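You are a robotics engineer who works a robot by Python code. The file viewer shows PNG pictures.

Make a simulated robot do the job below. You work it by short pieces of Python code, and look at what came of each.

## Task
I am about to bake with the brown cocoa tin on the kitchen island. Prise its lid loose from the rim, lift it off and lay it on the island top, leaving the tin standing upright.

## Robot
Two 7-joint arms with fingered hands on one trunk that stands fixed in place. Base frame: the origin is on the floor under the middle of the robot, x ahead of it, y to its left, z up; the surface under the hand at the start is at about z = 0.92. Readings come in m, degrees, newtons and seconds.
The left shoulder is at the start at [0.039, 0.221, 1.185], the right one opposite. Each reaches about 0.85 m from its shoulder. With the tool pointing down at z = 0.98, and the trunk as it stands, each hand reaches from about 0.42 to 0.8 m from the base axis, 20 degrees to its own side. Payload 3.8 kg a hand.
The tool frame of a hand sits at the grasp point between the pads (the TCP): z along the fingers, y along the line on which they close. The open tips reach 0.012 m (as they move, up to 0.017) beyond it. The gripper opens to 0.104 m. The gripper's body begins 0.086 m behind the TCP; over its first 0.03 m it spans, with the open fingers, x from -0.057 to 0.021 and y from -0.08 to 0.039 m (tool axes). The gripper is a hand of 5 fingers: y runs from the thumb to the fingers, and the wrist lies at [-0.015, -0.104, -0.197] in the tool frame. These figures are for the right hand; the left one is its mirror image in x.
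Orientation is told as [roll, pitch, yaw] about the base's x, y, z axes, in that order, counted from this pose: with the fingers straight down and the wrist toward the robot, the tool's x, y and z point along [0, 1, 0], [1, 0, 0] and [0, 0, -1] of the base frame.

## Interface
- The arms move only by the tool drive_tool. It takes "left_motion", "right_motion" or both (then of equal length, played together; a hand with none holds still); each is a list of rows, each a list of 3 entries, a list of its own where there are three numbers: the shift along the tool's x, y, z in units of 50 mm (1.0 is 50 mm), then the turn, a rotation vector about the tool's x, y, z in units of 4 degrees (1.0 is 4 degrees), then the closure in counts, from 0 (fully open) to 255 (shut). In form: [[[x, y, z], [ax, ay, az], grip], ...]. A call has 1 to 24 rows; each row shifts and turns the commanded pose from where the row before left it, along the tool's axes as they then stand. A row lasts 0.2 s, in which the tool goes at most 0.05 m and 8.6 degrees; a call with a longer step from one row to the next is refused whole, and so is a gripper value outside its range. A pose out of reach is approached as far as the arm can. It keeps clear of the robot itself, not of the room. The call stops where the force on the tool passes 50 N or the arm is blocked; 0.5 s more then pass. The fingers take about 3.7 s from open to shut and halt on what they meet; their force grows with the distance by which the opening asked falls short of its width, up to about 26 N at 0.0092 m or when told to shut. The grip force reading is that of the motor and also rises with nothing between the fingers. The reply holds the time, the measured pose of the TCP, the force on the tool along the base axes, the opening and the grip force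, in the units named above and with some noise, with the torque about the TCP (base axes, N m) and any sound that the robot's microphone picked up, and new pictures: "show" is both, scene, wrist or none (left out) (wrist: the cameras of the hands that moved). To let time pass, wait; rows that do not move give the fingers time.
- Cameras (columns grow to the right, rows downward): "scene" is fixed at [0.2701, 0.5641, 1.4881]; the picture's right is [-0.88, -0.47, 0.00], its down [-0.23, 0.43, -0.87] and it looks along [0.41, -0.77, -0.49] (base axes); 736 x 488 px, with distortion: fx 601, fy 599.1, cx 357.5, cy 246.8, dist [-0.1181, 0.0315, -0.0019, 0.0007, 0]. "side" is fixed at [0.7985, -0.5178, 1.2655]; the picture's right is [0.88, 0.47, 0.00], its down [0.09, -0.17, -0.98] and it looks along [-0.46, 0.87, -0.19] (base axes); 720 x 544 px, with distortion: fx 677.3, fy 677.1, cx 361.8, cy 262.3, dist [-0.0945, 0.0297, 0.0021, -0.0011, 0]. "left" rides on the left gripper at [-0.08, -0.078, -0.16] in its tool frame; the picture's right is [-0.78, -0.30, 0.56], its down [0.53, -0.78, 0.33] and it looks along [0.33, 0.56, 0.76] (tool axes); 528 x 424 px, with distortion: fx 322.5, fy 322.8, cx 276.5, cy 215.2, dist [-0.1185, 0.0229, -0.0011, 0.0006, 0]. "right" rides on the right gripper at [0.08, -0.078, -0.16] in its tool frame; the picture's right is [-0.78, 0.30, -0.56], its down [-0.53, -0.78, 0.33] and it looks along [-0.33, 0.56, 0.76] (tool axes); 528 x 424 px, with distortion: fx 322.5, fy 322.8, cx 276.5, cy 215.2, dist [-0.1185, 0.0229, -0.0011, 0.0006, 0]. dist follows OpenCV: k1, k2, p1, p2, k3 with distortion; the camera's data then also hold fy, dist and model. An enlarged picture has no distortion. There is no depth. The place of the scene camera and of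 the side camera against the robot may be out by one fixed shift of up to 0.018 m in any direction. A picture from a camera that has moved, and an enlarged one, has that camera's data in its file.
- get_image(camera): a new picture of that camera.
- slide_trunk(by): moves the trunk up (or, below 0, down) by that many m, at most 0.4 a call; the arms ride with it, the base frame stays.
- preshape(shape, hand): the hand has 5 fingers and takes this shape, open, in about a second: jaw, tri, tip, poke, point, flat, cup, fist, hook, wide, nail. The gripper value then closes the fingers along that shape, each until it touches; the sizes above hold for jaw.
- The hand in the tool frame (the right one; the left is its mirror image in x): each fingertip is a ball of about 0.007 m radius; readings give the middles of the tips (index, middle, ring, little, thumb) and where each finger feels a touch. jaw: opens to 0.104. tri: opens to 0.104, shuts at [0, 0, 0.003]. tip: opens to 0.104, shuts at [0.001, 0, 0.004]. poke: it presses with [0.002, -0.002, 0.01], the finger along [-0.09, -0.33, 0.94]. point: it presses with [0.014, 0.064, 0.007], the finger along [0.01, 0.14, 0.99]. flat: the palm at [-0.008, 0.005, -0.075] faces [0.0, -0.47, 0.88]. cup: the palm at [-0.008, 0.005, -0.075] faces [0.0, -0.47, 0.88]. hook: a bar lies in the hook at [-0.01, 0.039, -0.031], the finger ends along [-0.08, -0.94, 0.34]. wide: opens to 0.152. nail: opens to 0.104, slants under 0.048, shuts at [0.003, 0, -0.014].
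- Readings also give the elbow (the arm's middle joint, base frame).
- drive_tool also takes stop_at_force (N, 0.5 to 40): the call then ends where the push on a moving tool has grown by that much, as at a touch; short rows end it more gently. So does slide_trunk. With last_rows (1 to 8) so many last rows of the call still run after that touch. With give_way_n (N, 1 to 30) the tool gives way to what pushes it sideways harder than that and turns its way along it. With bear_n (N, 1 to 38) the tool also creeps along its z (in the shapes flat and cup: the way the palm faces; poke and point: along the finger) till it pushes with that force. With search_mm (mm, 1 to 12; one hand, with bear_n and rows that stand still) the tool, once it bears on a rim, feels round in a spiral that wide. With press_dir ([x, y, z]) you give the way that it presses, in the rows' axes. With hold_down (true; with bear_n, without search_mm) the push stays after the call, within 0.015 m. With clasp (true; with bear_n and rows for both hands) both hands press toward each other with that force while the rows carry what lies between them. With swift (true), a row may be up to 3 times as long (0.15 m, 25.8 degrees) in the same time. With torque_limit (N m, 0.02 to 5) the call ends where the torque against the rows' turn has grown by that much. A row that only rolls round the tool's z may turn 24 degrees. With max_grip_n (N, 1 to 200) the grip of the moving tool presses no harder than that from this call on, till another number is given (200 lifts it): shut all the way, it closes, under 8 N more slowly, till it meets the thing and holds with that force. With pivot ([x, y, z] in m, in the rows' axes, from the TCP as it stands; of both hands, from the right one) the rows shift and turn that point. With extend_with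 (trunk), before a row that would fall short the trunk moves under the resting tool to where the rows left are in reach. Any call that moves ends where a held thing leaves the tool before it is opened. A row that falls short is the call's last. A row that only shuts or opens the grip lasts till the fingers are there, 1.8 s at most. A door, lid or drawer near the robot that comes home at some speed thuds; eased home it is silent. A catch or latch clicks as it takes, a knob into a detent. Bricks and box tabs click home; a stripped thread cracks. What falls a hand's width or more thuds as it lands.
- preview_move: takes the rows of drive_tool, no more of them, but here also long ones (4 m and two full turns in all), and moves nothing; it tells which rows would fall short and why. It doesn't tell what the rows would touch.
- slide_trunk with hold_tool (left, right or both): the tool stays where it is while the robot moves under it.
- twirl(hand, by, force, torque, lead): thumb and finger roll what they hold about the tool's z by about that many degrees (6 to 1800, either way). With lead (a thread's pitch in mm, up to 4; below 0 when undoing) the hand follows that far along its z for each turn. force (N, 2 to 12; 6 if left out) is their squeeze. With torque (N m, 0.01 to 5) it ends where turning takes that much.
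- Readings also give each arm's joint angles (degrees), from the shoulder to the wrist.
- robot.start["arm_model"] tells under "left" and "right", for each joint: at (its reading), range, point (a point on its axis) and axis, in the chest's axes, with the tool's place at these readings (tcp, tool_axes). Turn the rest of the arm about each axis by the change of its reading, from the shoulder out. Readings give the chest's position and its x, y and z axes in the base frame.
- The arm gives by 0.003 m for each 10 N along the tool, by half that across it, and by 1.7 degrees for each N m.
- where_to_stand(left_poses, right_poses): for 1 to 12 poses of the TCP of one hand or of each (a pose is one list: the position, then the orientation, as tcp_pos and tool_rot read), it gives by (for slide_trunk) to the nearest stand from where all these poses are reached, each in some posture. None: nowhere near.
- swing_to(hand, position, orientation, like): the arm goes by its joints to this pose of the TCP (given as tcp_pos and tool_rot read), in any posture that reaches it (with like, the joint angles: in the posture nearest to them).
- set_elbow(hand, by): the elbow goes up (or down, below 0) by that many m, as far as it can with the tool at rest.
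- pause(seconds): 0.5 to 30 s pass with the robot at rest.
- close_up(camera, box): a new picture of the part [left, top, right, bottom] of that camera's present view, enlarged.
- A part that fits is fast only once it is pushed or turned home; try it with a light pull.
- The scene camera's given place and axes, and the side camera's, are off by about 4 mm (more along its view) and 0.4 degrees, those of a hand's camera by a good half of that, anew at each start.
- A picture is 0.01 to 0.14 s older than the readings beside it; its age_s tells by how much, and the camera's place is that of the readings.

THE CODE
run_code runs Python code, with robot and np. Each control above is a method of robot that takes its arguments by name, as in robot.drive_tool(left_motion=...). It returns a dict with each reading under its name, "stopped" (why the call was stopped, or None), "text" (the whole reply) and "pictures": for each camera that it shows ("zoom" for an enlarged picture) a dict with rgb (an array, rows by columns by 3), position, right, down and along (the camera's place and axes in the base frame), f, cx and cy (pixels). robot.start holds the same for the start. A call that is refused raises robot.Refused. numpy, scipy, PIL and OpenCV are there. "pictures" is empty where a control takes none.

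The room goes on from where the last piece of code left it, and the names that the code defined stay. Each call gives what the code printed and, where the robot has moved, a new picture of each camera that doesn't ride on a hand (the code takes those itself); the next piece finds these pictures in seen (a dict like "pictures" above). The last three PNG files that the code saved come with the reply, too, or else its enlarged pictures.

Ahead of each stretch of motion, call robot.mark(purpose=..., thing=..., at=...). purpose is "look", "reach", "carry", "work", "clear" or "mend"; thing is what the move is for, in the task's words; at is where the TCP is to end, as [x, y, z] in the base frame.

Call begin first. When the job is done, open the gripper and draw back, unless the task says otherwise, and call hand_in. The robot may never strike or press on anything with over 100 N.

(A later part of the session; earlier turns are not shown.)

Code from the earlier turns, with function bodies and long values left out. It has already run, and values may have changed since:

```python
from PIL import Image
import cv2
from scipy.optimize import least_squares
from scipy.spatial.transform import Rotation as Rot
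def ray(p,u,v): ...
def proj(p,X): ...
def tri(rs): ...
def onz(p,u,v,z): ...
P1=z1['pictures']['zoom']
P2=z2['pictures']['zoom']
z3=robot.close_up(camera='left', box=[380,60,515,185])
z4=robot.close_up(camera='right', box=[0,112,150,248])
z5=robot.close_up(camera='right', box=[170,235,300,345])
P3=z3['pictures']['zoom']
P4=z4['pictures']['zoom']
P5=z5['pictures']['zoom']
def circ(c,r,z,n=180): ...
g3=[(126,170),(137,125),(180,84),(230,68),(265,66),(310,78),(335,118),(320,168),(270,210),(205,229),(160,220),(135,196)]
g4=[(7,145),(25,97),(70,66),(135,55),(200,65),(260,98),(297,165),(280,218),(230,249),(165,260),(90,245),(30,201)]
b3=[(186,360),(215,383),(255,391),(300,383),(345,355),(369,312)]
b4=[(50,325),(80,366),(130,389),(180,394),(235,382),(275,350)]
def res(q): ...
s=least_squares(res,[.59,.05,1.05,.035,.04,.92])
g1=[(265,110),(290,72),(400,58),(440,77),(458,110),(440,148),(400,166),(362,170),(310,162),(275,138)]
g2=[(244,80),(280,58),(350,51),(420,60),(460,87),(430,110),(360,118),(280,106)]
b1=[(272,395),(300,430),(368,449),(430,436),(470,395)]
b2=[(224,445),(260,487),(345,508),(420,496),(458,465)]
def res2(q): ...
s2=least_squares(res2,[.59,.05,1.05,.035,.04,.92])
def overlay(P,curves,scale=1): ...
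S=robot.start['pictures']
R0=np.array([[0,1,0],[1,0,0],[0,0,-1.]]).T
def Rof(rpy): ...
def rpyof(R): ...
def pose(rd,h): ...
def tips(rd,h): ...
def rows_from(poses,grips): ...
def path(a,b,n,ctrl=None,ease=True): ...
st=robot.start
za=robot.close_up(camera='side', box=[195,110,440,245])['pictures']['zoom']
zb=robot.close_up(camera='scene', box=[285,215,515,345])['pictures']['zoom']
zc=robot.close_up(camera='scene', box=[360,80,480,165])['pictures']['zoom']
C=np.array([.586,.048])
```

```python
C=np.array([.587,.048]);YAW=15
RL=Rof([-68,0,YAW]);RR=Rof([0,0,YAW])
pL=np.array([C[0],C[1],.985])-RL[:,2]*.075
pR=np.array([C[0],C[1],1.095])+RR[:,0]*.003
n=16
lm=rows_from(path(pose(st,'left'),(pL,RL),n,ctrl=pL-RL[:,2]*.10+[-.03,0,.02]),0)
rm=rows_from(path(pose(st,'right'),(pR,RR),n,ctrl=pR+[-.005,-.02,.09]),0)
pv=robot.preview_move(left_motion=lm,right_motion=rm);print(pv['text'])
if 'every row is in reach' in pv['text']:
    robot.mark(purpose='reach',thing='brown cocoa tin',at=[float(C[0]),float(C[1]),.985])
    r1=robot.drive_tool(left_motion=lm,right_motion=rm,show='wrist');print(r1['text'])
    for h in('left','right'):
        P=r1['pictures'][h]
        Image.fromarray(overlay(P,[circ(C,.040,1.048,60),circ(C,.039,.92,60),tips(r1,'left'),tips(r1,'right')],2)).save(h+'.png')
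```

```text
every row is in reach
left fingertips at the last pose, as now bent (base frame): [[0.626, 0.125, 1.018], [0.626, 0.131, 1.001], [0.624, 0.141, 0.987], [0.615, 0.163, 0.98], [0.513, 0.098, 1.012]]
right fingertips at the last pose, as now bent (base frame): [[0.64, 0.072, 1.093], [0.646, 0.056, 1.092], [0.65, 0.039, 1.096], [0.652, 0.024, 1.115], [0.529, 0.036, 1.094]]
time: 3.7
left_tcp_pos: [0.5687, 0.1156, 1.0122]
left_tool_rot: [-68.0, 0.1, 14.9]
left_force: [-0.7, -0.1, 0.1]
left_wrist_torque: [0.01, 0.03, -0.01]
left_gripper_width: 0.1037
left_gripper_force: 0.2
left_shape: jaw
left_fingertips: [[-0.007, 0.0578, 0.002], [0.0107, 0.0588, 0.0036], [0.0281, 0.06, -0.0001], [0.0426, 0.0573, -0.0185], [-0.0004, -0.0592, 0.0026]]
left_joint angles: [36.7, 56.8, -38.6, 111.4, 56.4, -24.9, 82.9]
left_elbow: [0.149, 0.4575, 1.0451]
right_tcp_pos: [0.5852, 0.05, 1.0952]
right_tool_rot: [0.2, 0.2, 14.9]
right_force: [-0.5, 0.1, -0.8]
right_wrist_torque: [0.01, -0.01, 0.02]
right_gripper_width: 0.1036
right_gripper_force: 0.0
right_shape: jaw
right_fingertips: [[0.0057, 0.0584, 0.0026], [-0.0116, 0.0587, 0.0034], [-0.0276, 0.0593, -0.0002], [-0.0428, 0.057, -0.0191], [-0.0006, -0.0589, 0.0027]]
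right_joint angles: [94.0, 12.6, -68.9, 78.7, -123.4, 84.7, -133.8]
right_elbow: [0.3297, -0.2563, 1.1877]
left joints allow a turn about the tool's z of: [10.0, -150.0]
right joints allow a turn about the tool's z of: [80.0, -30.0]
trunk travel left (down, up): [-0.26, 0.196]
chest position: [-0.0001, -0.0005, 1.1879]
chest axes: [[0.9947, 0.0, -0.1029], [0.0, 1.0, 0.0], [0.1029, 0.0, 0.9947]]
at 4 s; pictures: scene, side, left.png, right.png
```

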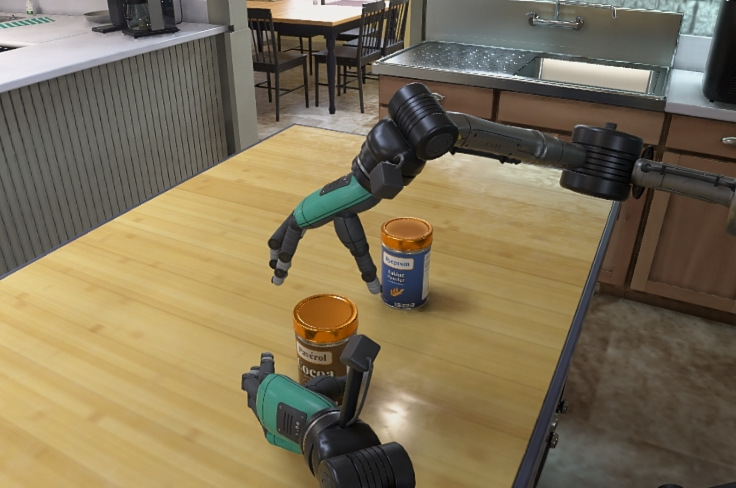

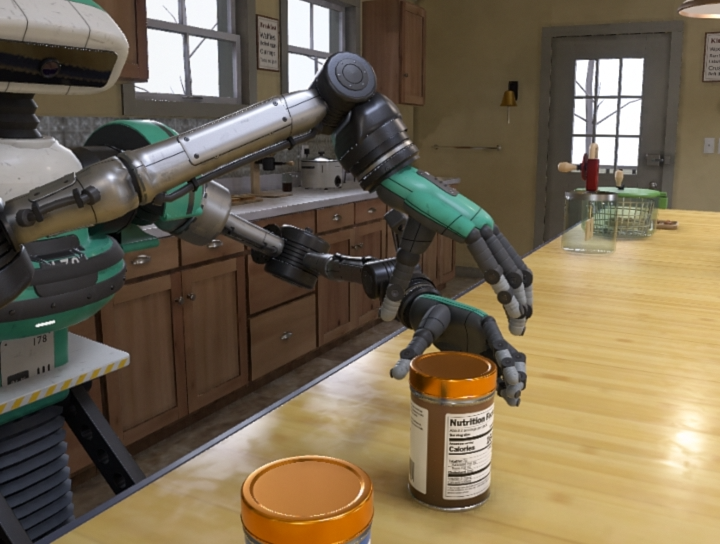

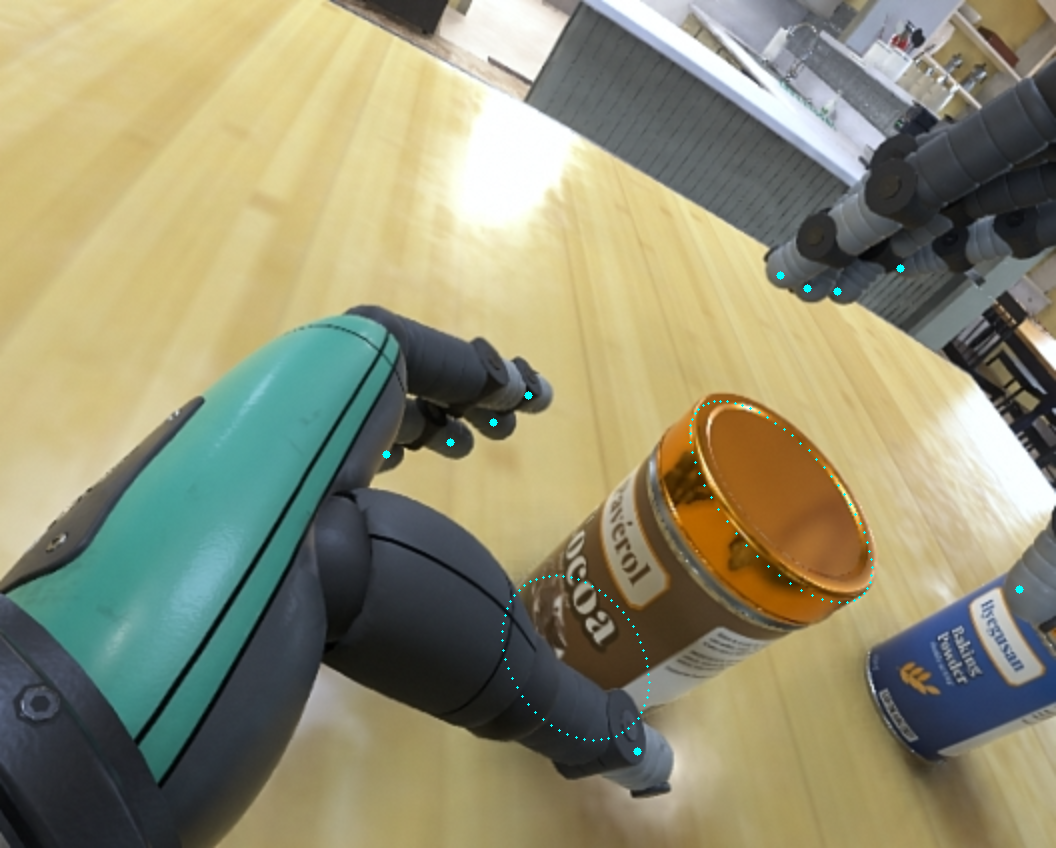

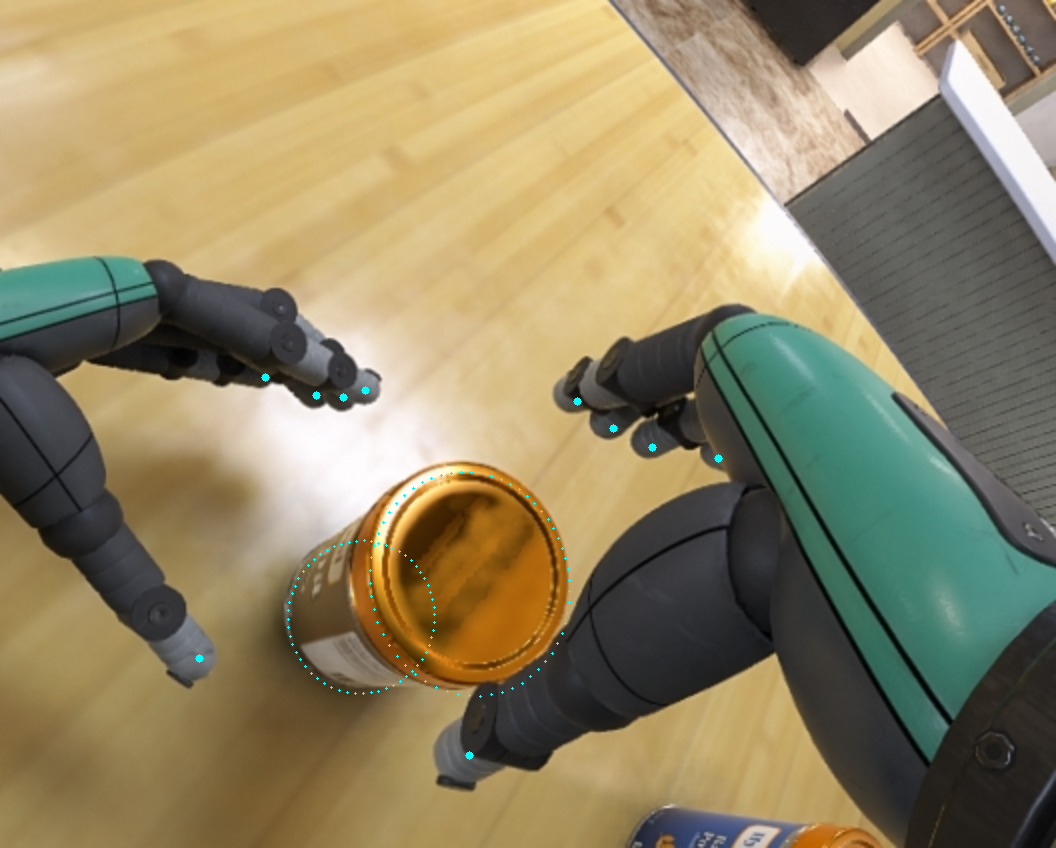

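```python
Q1=robot.close_up(camera='left', box=[300,120,480,325])['pictures']['zoom']
Q2=robot.close_up(camera='right', box=[130,180,340,400])['pictures']['zoom']
Q3=robot.close_up(camera='side', box=[365,290,545,420])['pictures']['zoom']
for n,P in(('a',Q1),('b',Q2),('c',Q3)):
    Image.fromarray(overlay(P,[tips(r1,'left'),tips(r1,'right')],2)).save(n+'.png')
```

```text
at 4 s; pictures: a.png, b.png, c.png
```

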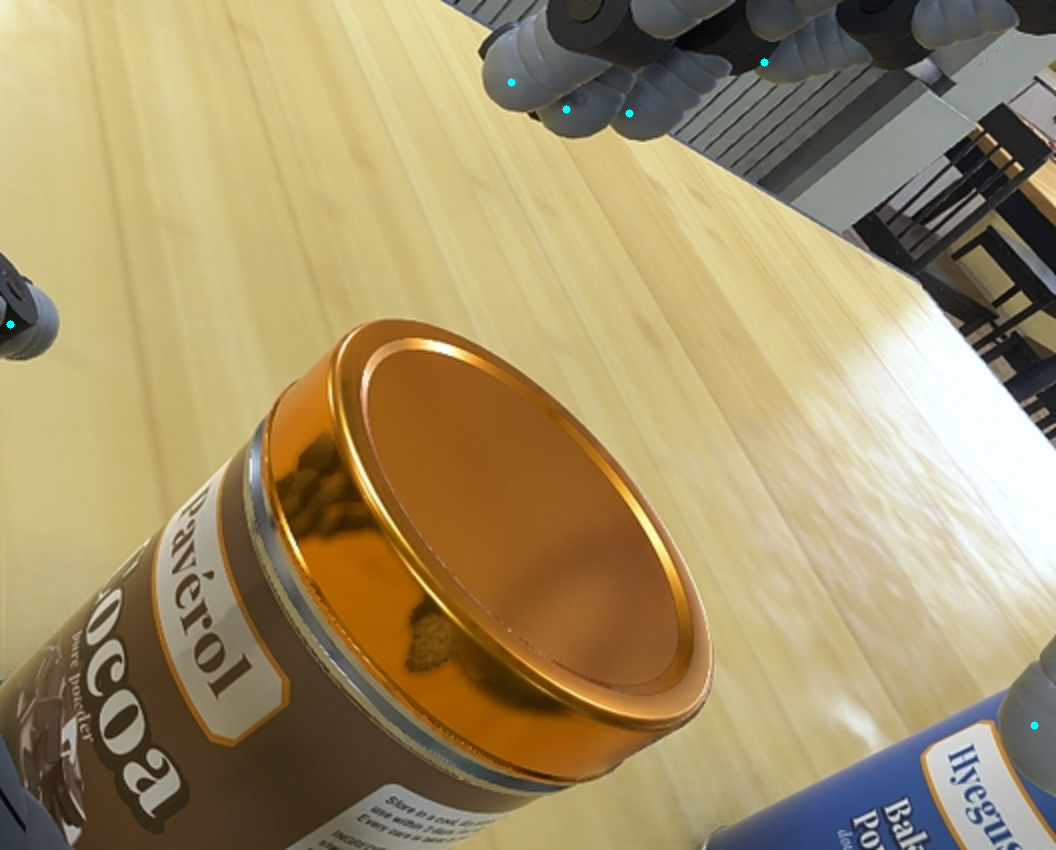

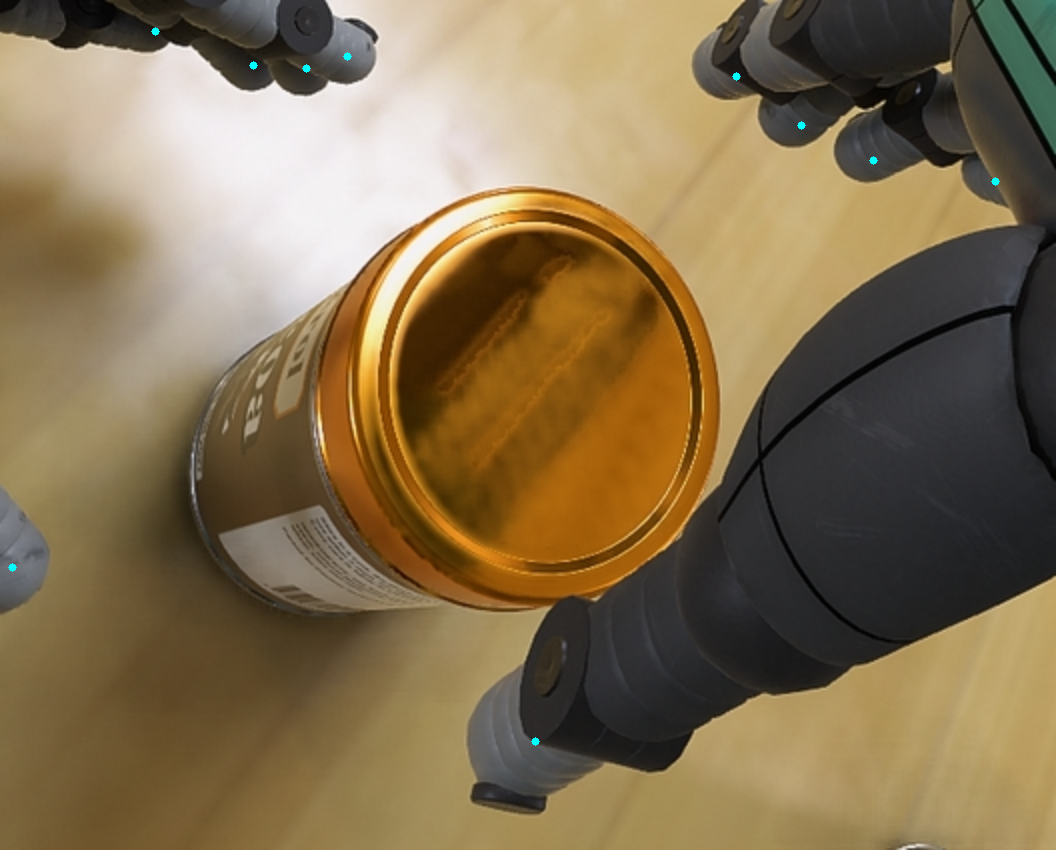

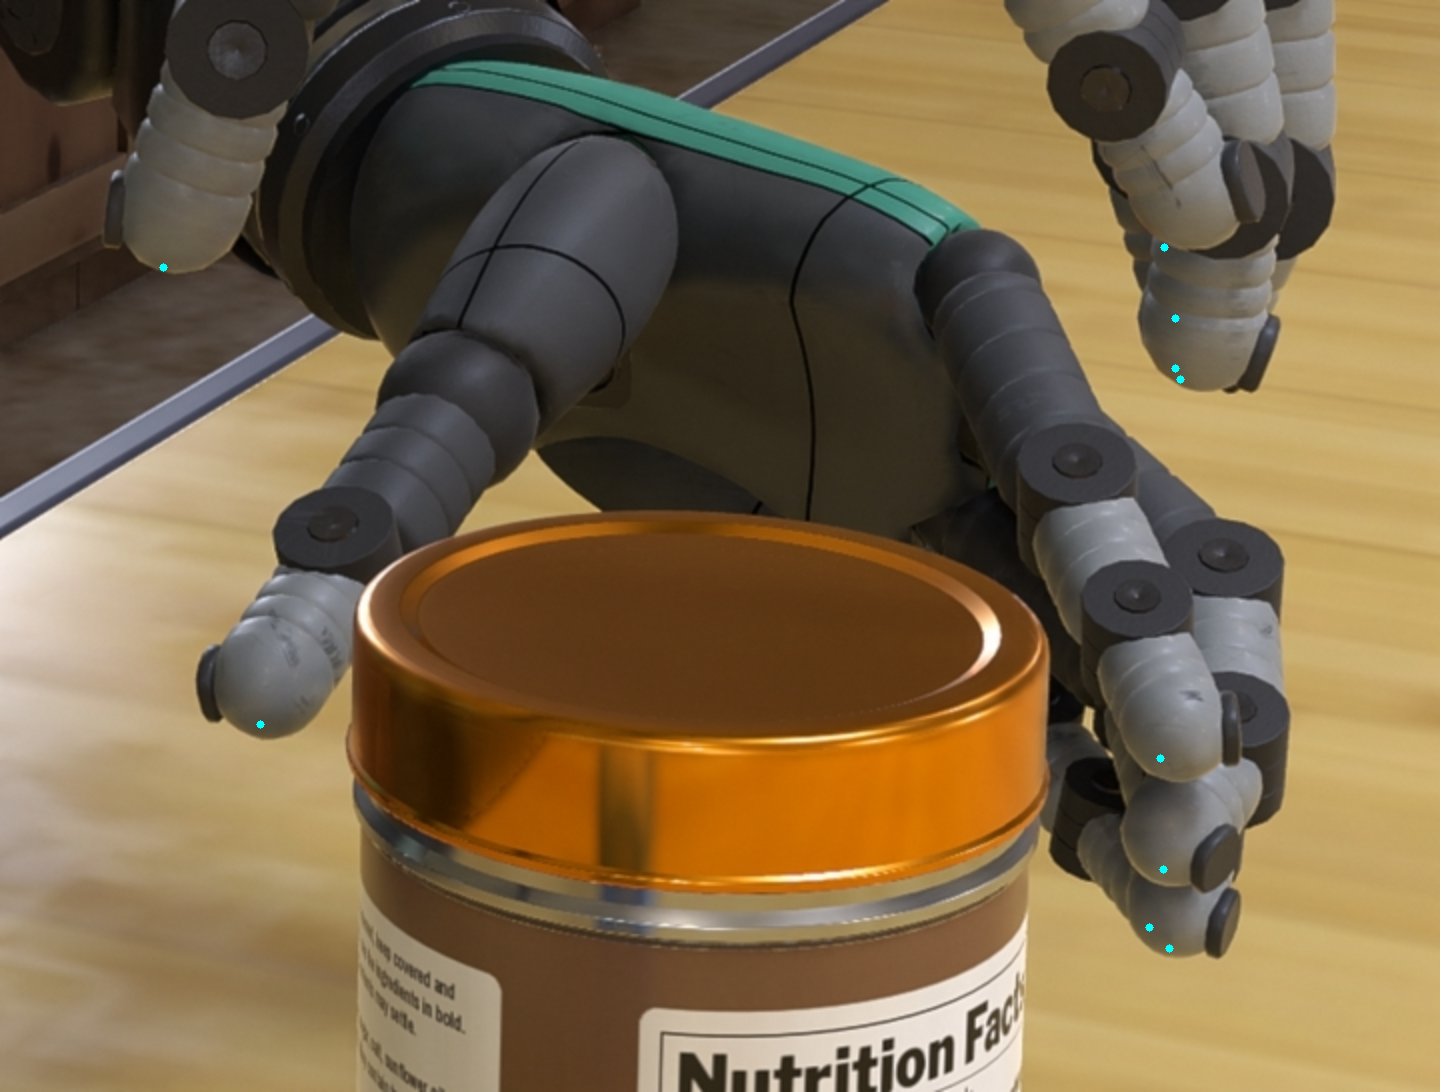

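```python
h2=lambda L:[((u+.5)/2-.5,(v+.5)/2-.5) for u,v in L]
gq1=h2([(361,390),(375,352),(415,338),(480,358),(560,409),(630,485),(680,575),(694,640),(675,683),(635,695),(560,672),(470,597),(390,483)])
gq2=h2([(380,380),(400,297),(450,235),(530,208),(610,229),(675,300),(705,400),(685,490),(630,552),(555,573),(470,545),(405,470)])
gq3=h2([(401,605),(470,548),(660,519),(860,543),(1002,632),(930,697),(730,724),(500,685)])
bq2=h2([(240,358),(200,410),(188,480),(205,545),(255,597),(320,616)])
sk1=h2([(265,440),(275,520),(320,605),(400,700),(490,765),(570,782)])
sk3=h2([(348,750),(420,825),(560,877),(700,892),(860,884),(990,840)])
TL0,TR0,TL1,TR1=tips(st,'left'),tips(st,'right'),tips(r1,'left'),tips(r1,'right')
pts=[('side',za,TR0[4],(162,720)),('side',za,TR0[3],(783,610)),('side',za,TR0[2],(880,788)),('side',za,TL0[0],(1268,428)),
('scene',zb,TL0[4],(1270,750)),('scene',zb,TL0[0],(365,465)),('scene',zb,TL0[2],(200,580)),('scene',zc,TR0[0],(350,755)),('scene',zc,TR0[2],(467,648)),
('side',Q3,TR1[4],(180,212)),('side',Q3,TR1[1],(1200,332)),('side',Q3,TR1[3],(1187,192)),('side',Q3,TL1[4],(272,682)),('side',Q3,TL1[0],(1175,727)),('side',Q3,TL1[1],(1176,833)),
('left',Q1,TR1[0],(520,73)),('left',Q1,TR1[1],(574,102)),('left',Q1,TR1[2],(643,107)),('left',Q1,TL1[0],(21,322)),
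('right',Q2,TL1[0],(347,55)),('right',Q2,TL1[4],(8,565)),('right',Q2,TR1[0],(728,64)),('right',Q2,TR1[1],(792,114)),('right',Q2,TR1[2],(867,150)),('right',Q2,TR1[4],(517,742))]
cams=['scene','side','left','right']
def adj(P,c,q):
    i=cams.index(c);d=q[11+6*i:17+6*i]
    M=np.stack([P['right'],P['down'],P['along']],1);M2=M@Rot.from_rotvec(d[3:]).as_matrix()
    P=dict(P);P['position']=P['position']+M@d[:3]+(q[8:11] if i<2 else 0);P['right'],P['down'],P['along']=M2.T;return P
def cres(P,g,c,r,z):
    out=[]
    cc=proj(P,circ(c,r,z,721));sc=np.linalg.norm(np.array([c[0],c[1],z])-P['position'])/P['f']
    for uv in g:
        i=min(np.argmin(np.linalg.norm(cc-uv,axis=1)),719);t=cc[i+1]-cc[i];t/=np.linalg.norm(t);e=np.array(uv)-cc[i]
        out.append((t[0]*e[1]-t[1]*e[0])*sc/.0008)
    return out
def resB(q):
    x,y,zt,rg,rb,zb_,rs,zs=q[:8];o=[]
    for c,P,g in(('scene',P1,g1),('side',P2,g2),('left',P3,g3),('right',P4,g4),('left',Q1,gq1),('right',Q2,gq2),('side',Q3,gq3)): o+=cres(adj(P,c,q),g,q,rg,zt)
    for c,P,g in(('scene',P1,b1),('side',P2,b2),('left',P3,b3),('right',P4,b4),('right',Q2,bq2)): o+=cres(adj(P,c,q),g,q,rb,zb_)
    for c,P,g in(('left',Q1,sk1),('side',Q3,sk3)): o+=cres(adj(P,c,q),g,q,rs,zs)
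    for c,P,X,uv in pts:
        A=adj(P,c,q);o+=list((proj(A,X)[0]-h2([uv])[0])*np.linalg.norm(X-A['position'])/A['f']/.001)
    o+=list(q[8:11]/.009)
    for i in range(4):
        k=1 if i<2 else .6;d=q[11+6*i:17+6*i];o+=list(d[:3]/(.003*k))+list(d[3:]/(np.radians(.35)*k))
    return np.array(o)
sb=least_squares(resB,np.r_[.587,.048,1.05,.034,.039,.92,.04,1.033,np.zeros(27)],x_scale=.001)
qB=sb.x;print(qB[:11].round(4),qB[11:].reshape(4,6).round(4),np.std(sb.fun))
print(np.sqrt(np.diag(np.linalg.inv(sb.jac.T@sb.jac)))[:8].round(4))
```

```text
[ 0.5892  0.0494  1.0496  0.035   0.0402  0.921   0.0405  1.0319  0.
  0.0012 -0.006 ] [[-0.0004 -0.0008  0.0001 -0.0041  0.0048  0.0056]
 [-0.0004  0.0012  0.0009  0.0022 -0.0026 -0.0007]
 [-0.0003 -0.001   0.0038 -0.0038 -0.0029  0.004 ]
 [ 0.0007  0.0013  0.0009 -0.0004  0.0018  0.0061]] 0.7066079250119816
[0.0003 0.0003 0.0003 0.0001 0.0002 0.0007 0.0006 0.0006]
at 4 s; pictures: none, as the robot has not moved
```

```python
C=qB[:2].copy()
dh=RL[:,2]*[1,1,0];dh/=np.linalg.norm(dh)
gL=np.array([C[0],C[1],.985])+dh*.001
robot.mark(purpose='reach',thing='brown cocoa tin',at=gL.round(4).tolist())
lm=rows_from(path(pose(r1,'left'),(gL,RL),6),[0,0,0,0,10,25])+[[[0,0,0],[0,0,0],255]]
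r2=robot.drive_tool(left_motion=lm,show='wrist');print(r2['text'])
Z=robot.close_up(camera='side', box=[365,290,545,520])['pictures']['zoom']
Image.fromarray(Z['rgb']).save('a.png')
Image.fromarray(overlay(robot.get_image(camera='right')['pictures']['right'],[],2)).save('b.png')
```

```text
time: 7.2
left_tcp_pos: [0.5894, 0.0468, 0.986]
left_tool_rot: [-67.8, 0.1, 14.7]
left_force: [-0.9, -0.5, -0.3]
left_wrist_torque: [0.07, -0.07, 0.0]
left_gripper_width: 0.0749
left_gripper_force: 25.8
left_shape: jaw
left_fingertips: [[-0.0059, 0.0418, 0.0055], [0.0113, 0.0426, 0.0039], [0.0282, 0.044, -0.0002], [0.0416, 0.0409, -0.0117], [-0.0011, -0.0419, 0.0038]]
left_touch: [[-0.0061, 0.0382, 0.0042], [0.011, 0.0378, 0.0037], [0.0263, 0.0394, 0.0006], -, [0.0009, -0.0384, 0.0018]]
left_joint angles: [37.5, 41.1, -40.4, 105.3, 41.6, -29.8, 86.4]
left_elbow: [0.1807, 0.399, 0.9986]
right_tcp_pos: [0.5851, 0.0499, 1.0952]
right_tool_rot: [0.2, 0.3, 14.9]
right_force: [-0.5, -0.8, 0.4]
right_wrist_torque: [-0.01, -0.01, 0.02]
right_gripper_width: 0.1036
right_gripper_force: 0.1
right_shape: jaw
right_fingertips: [[0.0057, 0.0584, 0.0026], [-0.0116, 0.0587, 0.0034], [-0.0276, 0.0593, -0.0002], [-0.0428, 0.057, -0.0191], [-0.0006, -0.0589, 0.0027]]
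right_joint angles: [94.0, 12.6, -68.9, 78.7, -123.4, 84.7, -133.8]
right_elbow: [0.3297, -0.2563, 1.1877]
left joints allow a turn about the tool's z of: [350.0, -150.0]
trunk travel left (down, up): [-0.26, 0.196]
chest position: [-0.0002, -0.0006, 1.1879]
chest axes: [[0.9947, 0.0, -0.1028], [0.0001, 1.0, 0.0], [0.1028, 0.0, 0.9947]]
at 7 s; pictures: scene, side, a.png, b.png
```

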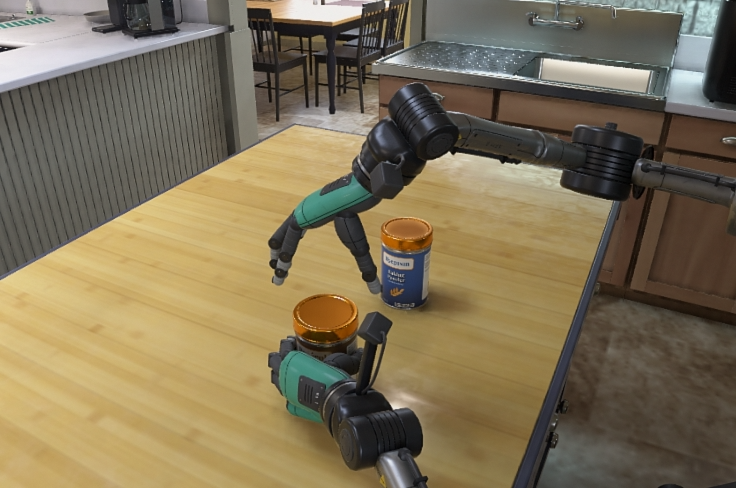

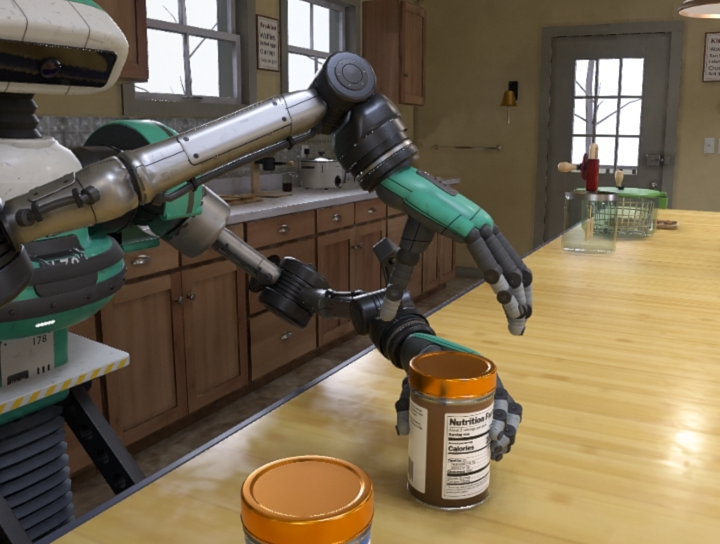

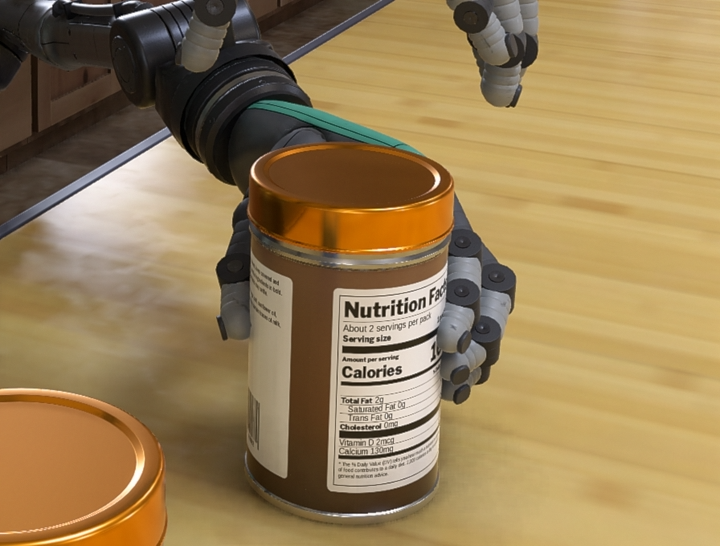

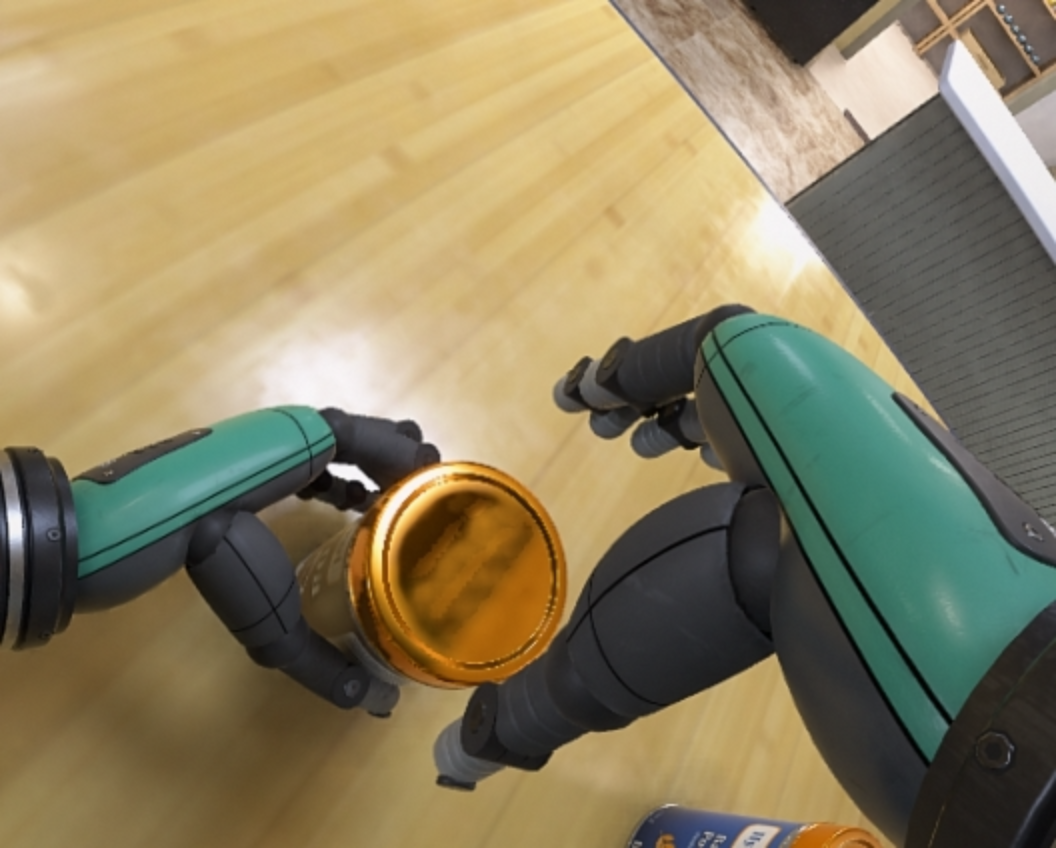

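```python
C=np.array([.5887,.0492])
gR=np.array([C[0],C[1],1.0455])+RR[:,0]*.003
robot.mark(purpose='reach',thing='lid of the cocoa tin',at=gR.round(4).tolist())
p0=(pose(r2,'right')[0]+pR)/2
rm=rows_from(path((p0,RR),(gR,RR),5),[0,0,0,8,20])+[[[0,0,0],[0,0,0],255]]
r3=robot.drive_tool(right_motion=rm);print(r3['text'])
def look(box=[365,290,545,520]):
    Image.fromarray(robot.close_up(camera='side', box=box)['pictures']['zoom']['rgb']).save('a.png')
    Image.fromarray(overlay(robot.get_image(camera='left')['pictures']['left'],[],2)).save('b.png')
    Image.fromarray(overlay(robot.get_image(camera='right')['pictures']['right'],[],2)).save('c.png')
look([375,320,535,440])
```

```text
time: 10.0
left_tcp_pos: [0.5894, 0.0469, 0.986]
left_tool_rot: [-67.8, 0.1, 14.7]
left_force: [0.3, -1.6, -0.4]
left_wrist_torque: [0.04, -0.05, -0.08]
left_gripper_width: 0.0752
left_gripper_force: 26.2
left_shape: jaw
left_fingertips: [[-0.0059, 0.0418, 0.0055], [0.0113, 0.0426, 0.0039], [0.0282, 0.044, -0.0002], [0.0416, 0.0409, -0.0117], [0.0, -0.0431, 0.0041]]
left_touch: [[-0.0061, 0.0375, 0.0039], [0.0111, 0.0372, 0.0045], [0.0274, 0.0383, 0.001], -, [0.0001, -0.0379, 0.0019]]
left_joint angles: [37.5, 41.1, -40.4, 105.3, 41.8, -29.7, 86.3]
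left_elbow: [0.1807, 0.399, 0.9986]
right_tcp_pos: [0.5866, 0.0526, 1.0463]
right_tool_rot: [0.2, 0.3, 15.0]
right_force: [-0.2, 1.2, -1.0]
right_wrist_torque: [0.0, 0.05, 0.09]
right_gripper_width: 0.0792
right_gripper_force: 26.3
right_shape: jaw
right_fingertips: [[0.0059, 0.0468, 0.0032], [-0.0112, 0.0478, 0.004], [-0.028, 0.0431, 0.0], [-0.0428, 0.0423, -0.0118], [0.0011, -0.0453, 0.0034]]
right_touch: [[0.0052, 0.0426, 0.0034], [-0.011, 0.0431, 0.0036], [-0.0248, 0.0375, 0.0002], -, [-0.0002, -0.0389, 0.003]]
right_joint angles: [89.8, 13.9, -72.1, 80.8, -126.2, 80.6, -131.6]
right_elbow: [0.3307, -0.2653, 1.1648]
right joints allow a turn about the tool's z of: [80.0, -30.0]
trunk travel left (down, up): [-0.26, 0.196]
chest position: [-0.0003, -0.0005, 1.1879]
chest axes: [[0.9947, 0.0, -0.1027], [0.0, 1.0, 0.0], [0.1027, 0.0, 0.9947]]
at 10 s; pictures: scene, side, a.png, b.png, c.png
```

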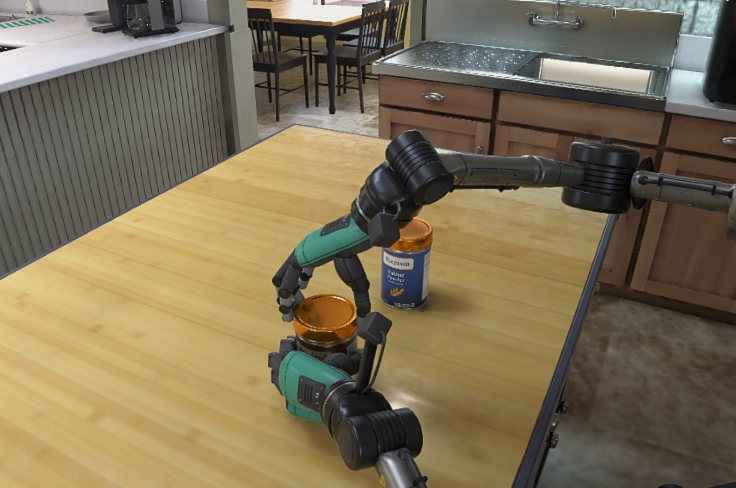

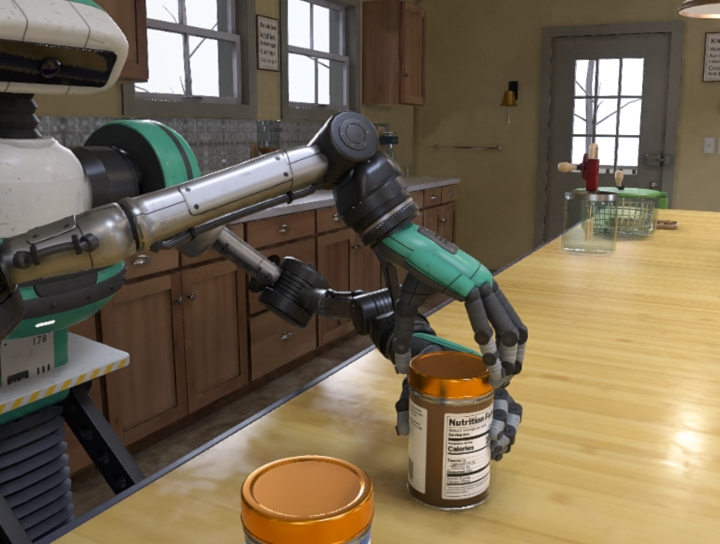

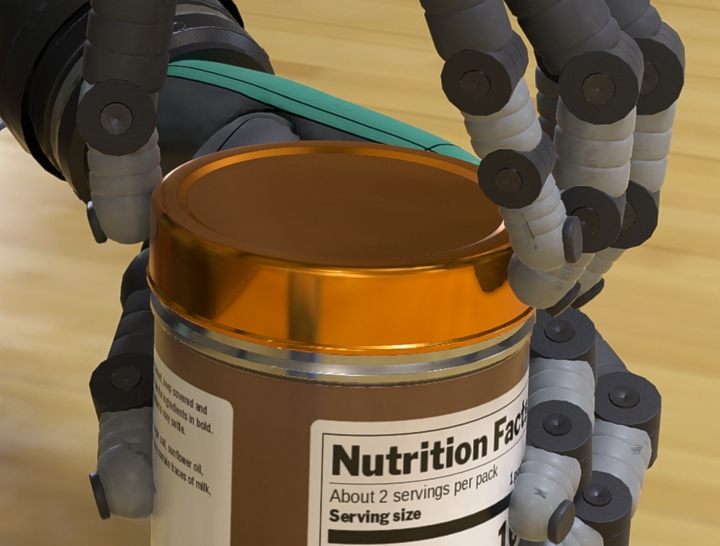

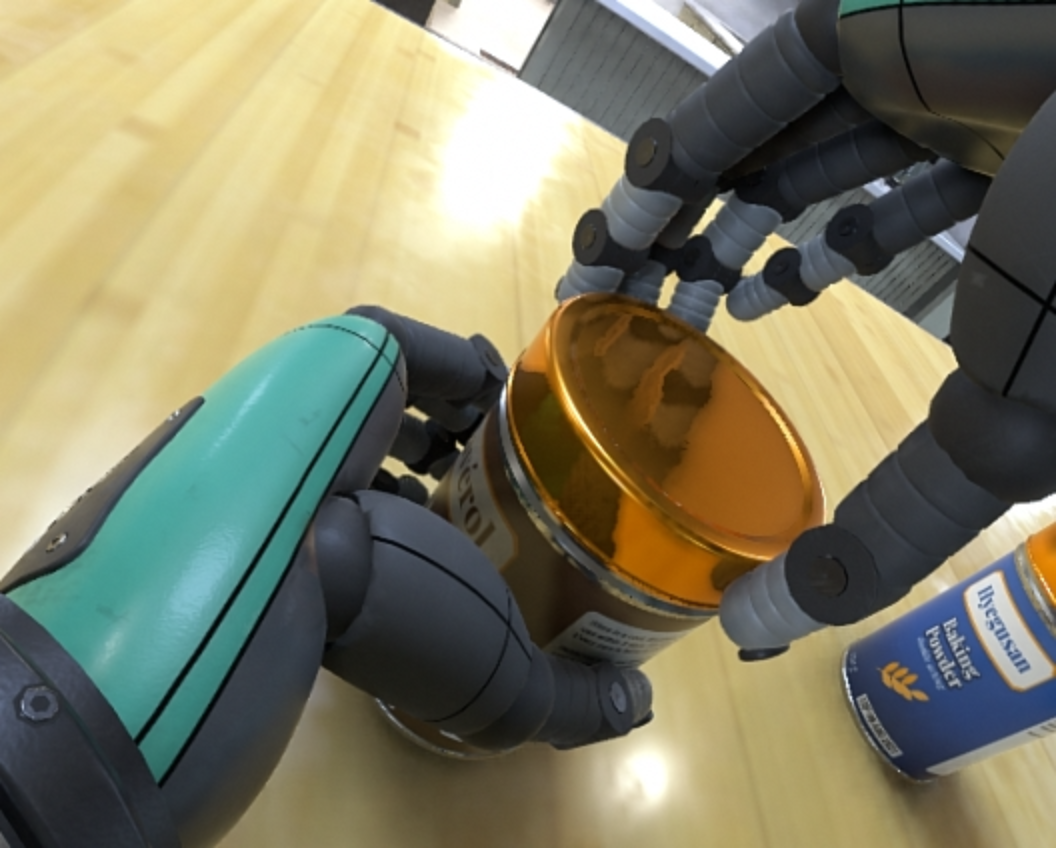

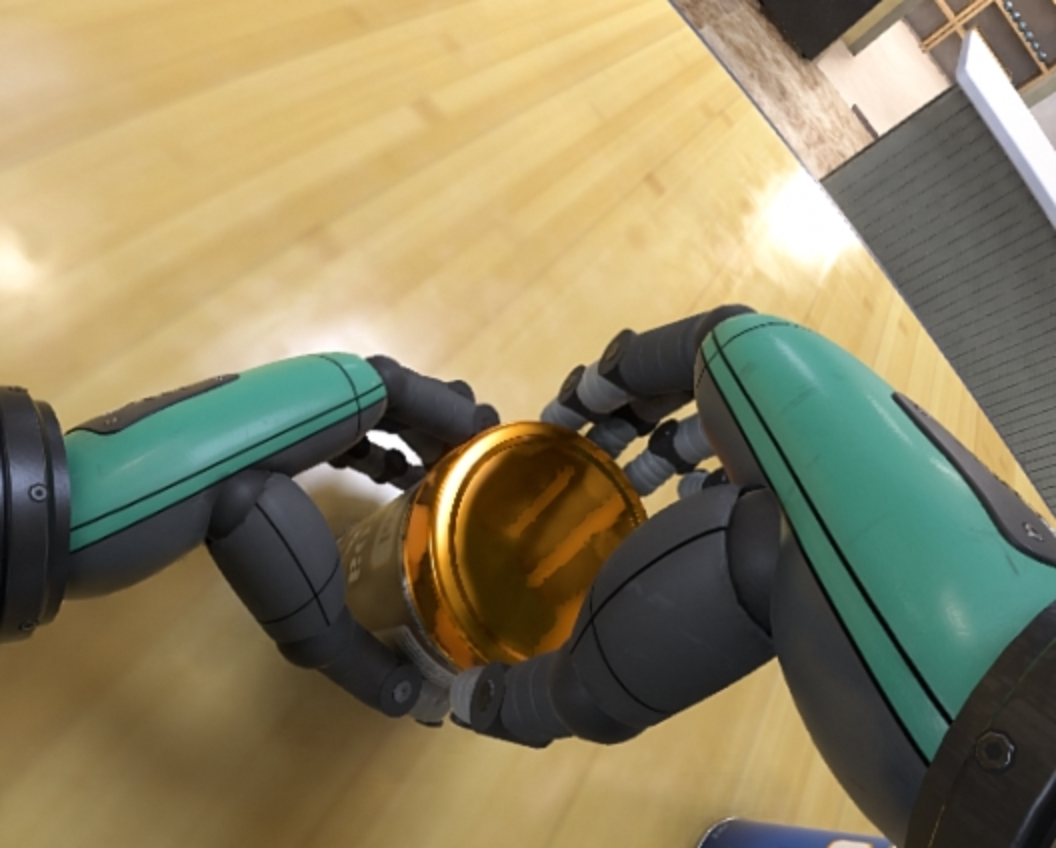

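```python
def brief(r):
    print({k:r[k] for k in r if any(s in k for s in('stopped','time','tcp_pos','tool_rot','_force','torque','width','touch','sound'))})
robot.mark(purpose='work',thing='lid of the cocoa tin',at=(gR+[0,0,.006]).round(4).tolist())
rm=[[[0,0,-.0005/.05],[-.7/4,0,0],255]]*6
r4=robot.drive_tool(right_motion=rm,pivot=[-.003,-.038,0.0]);print(r4['text'])
look([365,320,545,520])
```

```text
time: 11.6
left_tcp_pos: [0.5899, 0.0472, 0.986]
left_tool_rot: [-67.8, 0.1, 14.7]
left_force: [2.1, -1.2, 0.3]
left_wrist_torque: [0.01, -0.06, 0.0]
left_gripper_width: 0.0752
left_gripper_force: 26.1
left_shape: jaw
left_fingertips: [[-0.0059, 0.0418, 0.0055], [0.0113, 0.0426, 0.0039], [0.0282, 0.044, -0.0002], [0.0416, 0.0409, -0.0117], [-0.0003, -0.042, 0.0043]]
left_touch: [[-0.006, 0.0385, 0.0037], [0.0118, 0.0377, 0.0036], [0.0277, 0.0392, 0.0003], -, [0.0003, -0.038, 0.0019]]
left_joint angles: [37.5, 41.1, -40.4, 105.2, 41.7, -29.8, 86.3]
left_elbow: [0.1807, 0.399, 0.9986]
right_tcp_pos: [0.5871, 0.0518, 1.0521]
right_tool_rot: [0.0, -4.0, 15.1]
right_force: [-0.8, -0.1, 0.1]
right_wrist_torque: [-0.01, 0.03, 0.01]
right_gripper_width: 0.0783
right_gripper_force: 25.8
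right_shape: jaw
right_fingertips: [[0.0072, 0.0463, 0.0041], [-0.0112, 0.0478, 0.004], [-0.0275, 0.0419, -0.0001], [-0.0414, 0.0417, -0.0119], [0.0011, -0.0453, 0.0034]]
right_touch: [[0.0051, 0.0427, 0.0044], [-0.0114, 0.0436, 0.0046], [-0.0255, 0.0377, -0.0005], -, [0.0008, -0.04, 0.0032]]
right_joint angles: [89.4, 16.1, -72.6, 85.5, -129.7, 78.7, -128.9]
right_elbow: [0.3285, -0.272, 1.1615]
right joints allow a turn about the tool's z of: [90.0, -30.0]
trunk travel left (down, up): [-0.26, 0.196]
chest position: [0.0, -0.0004, 1.1879]
chest axes: [[0.9947, 0.0, -0.1029], [0.0, 1.0, -0.0001], [0.1029, 0.0001, 0.9947]]
heard: pop
at 12 s; pictures: scene, side, a.png, b.png, c.png
```

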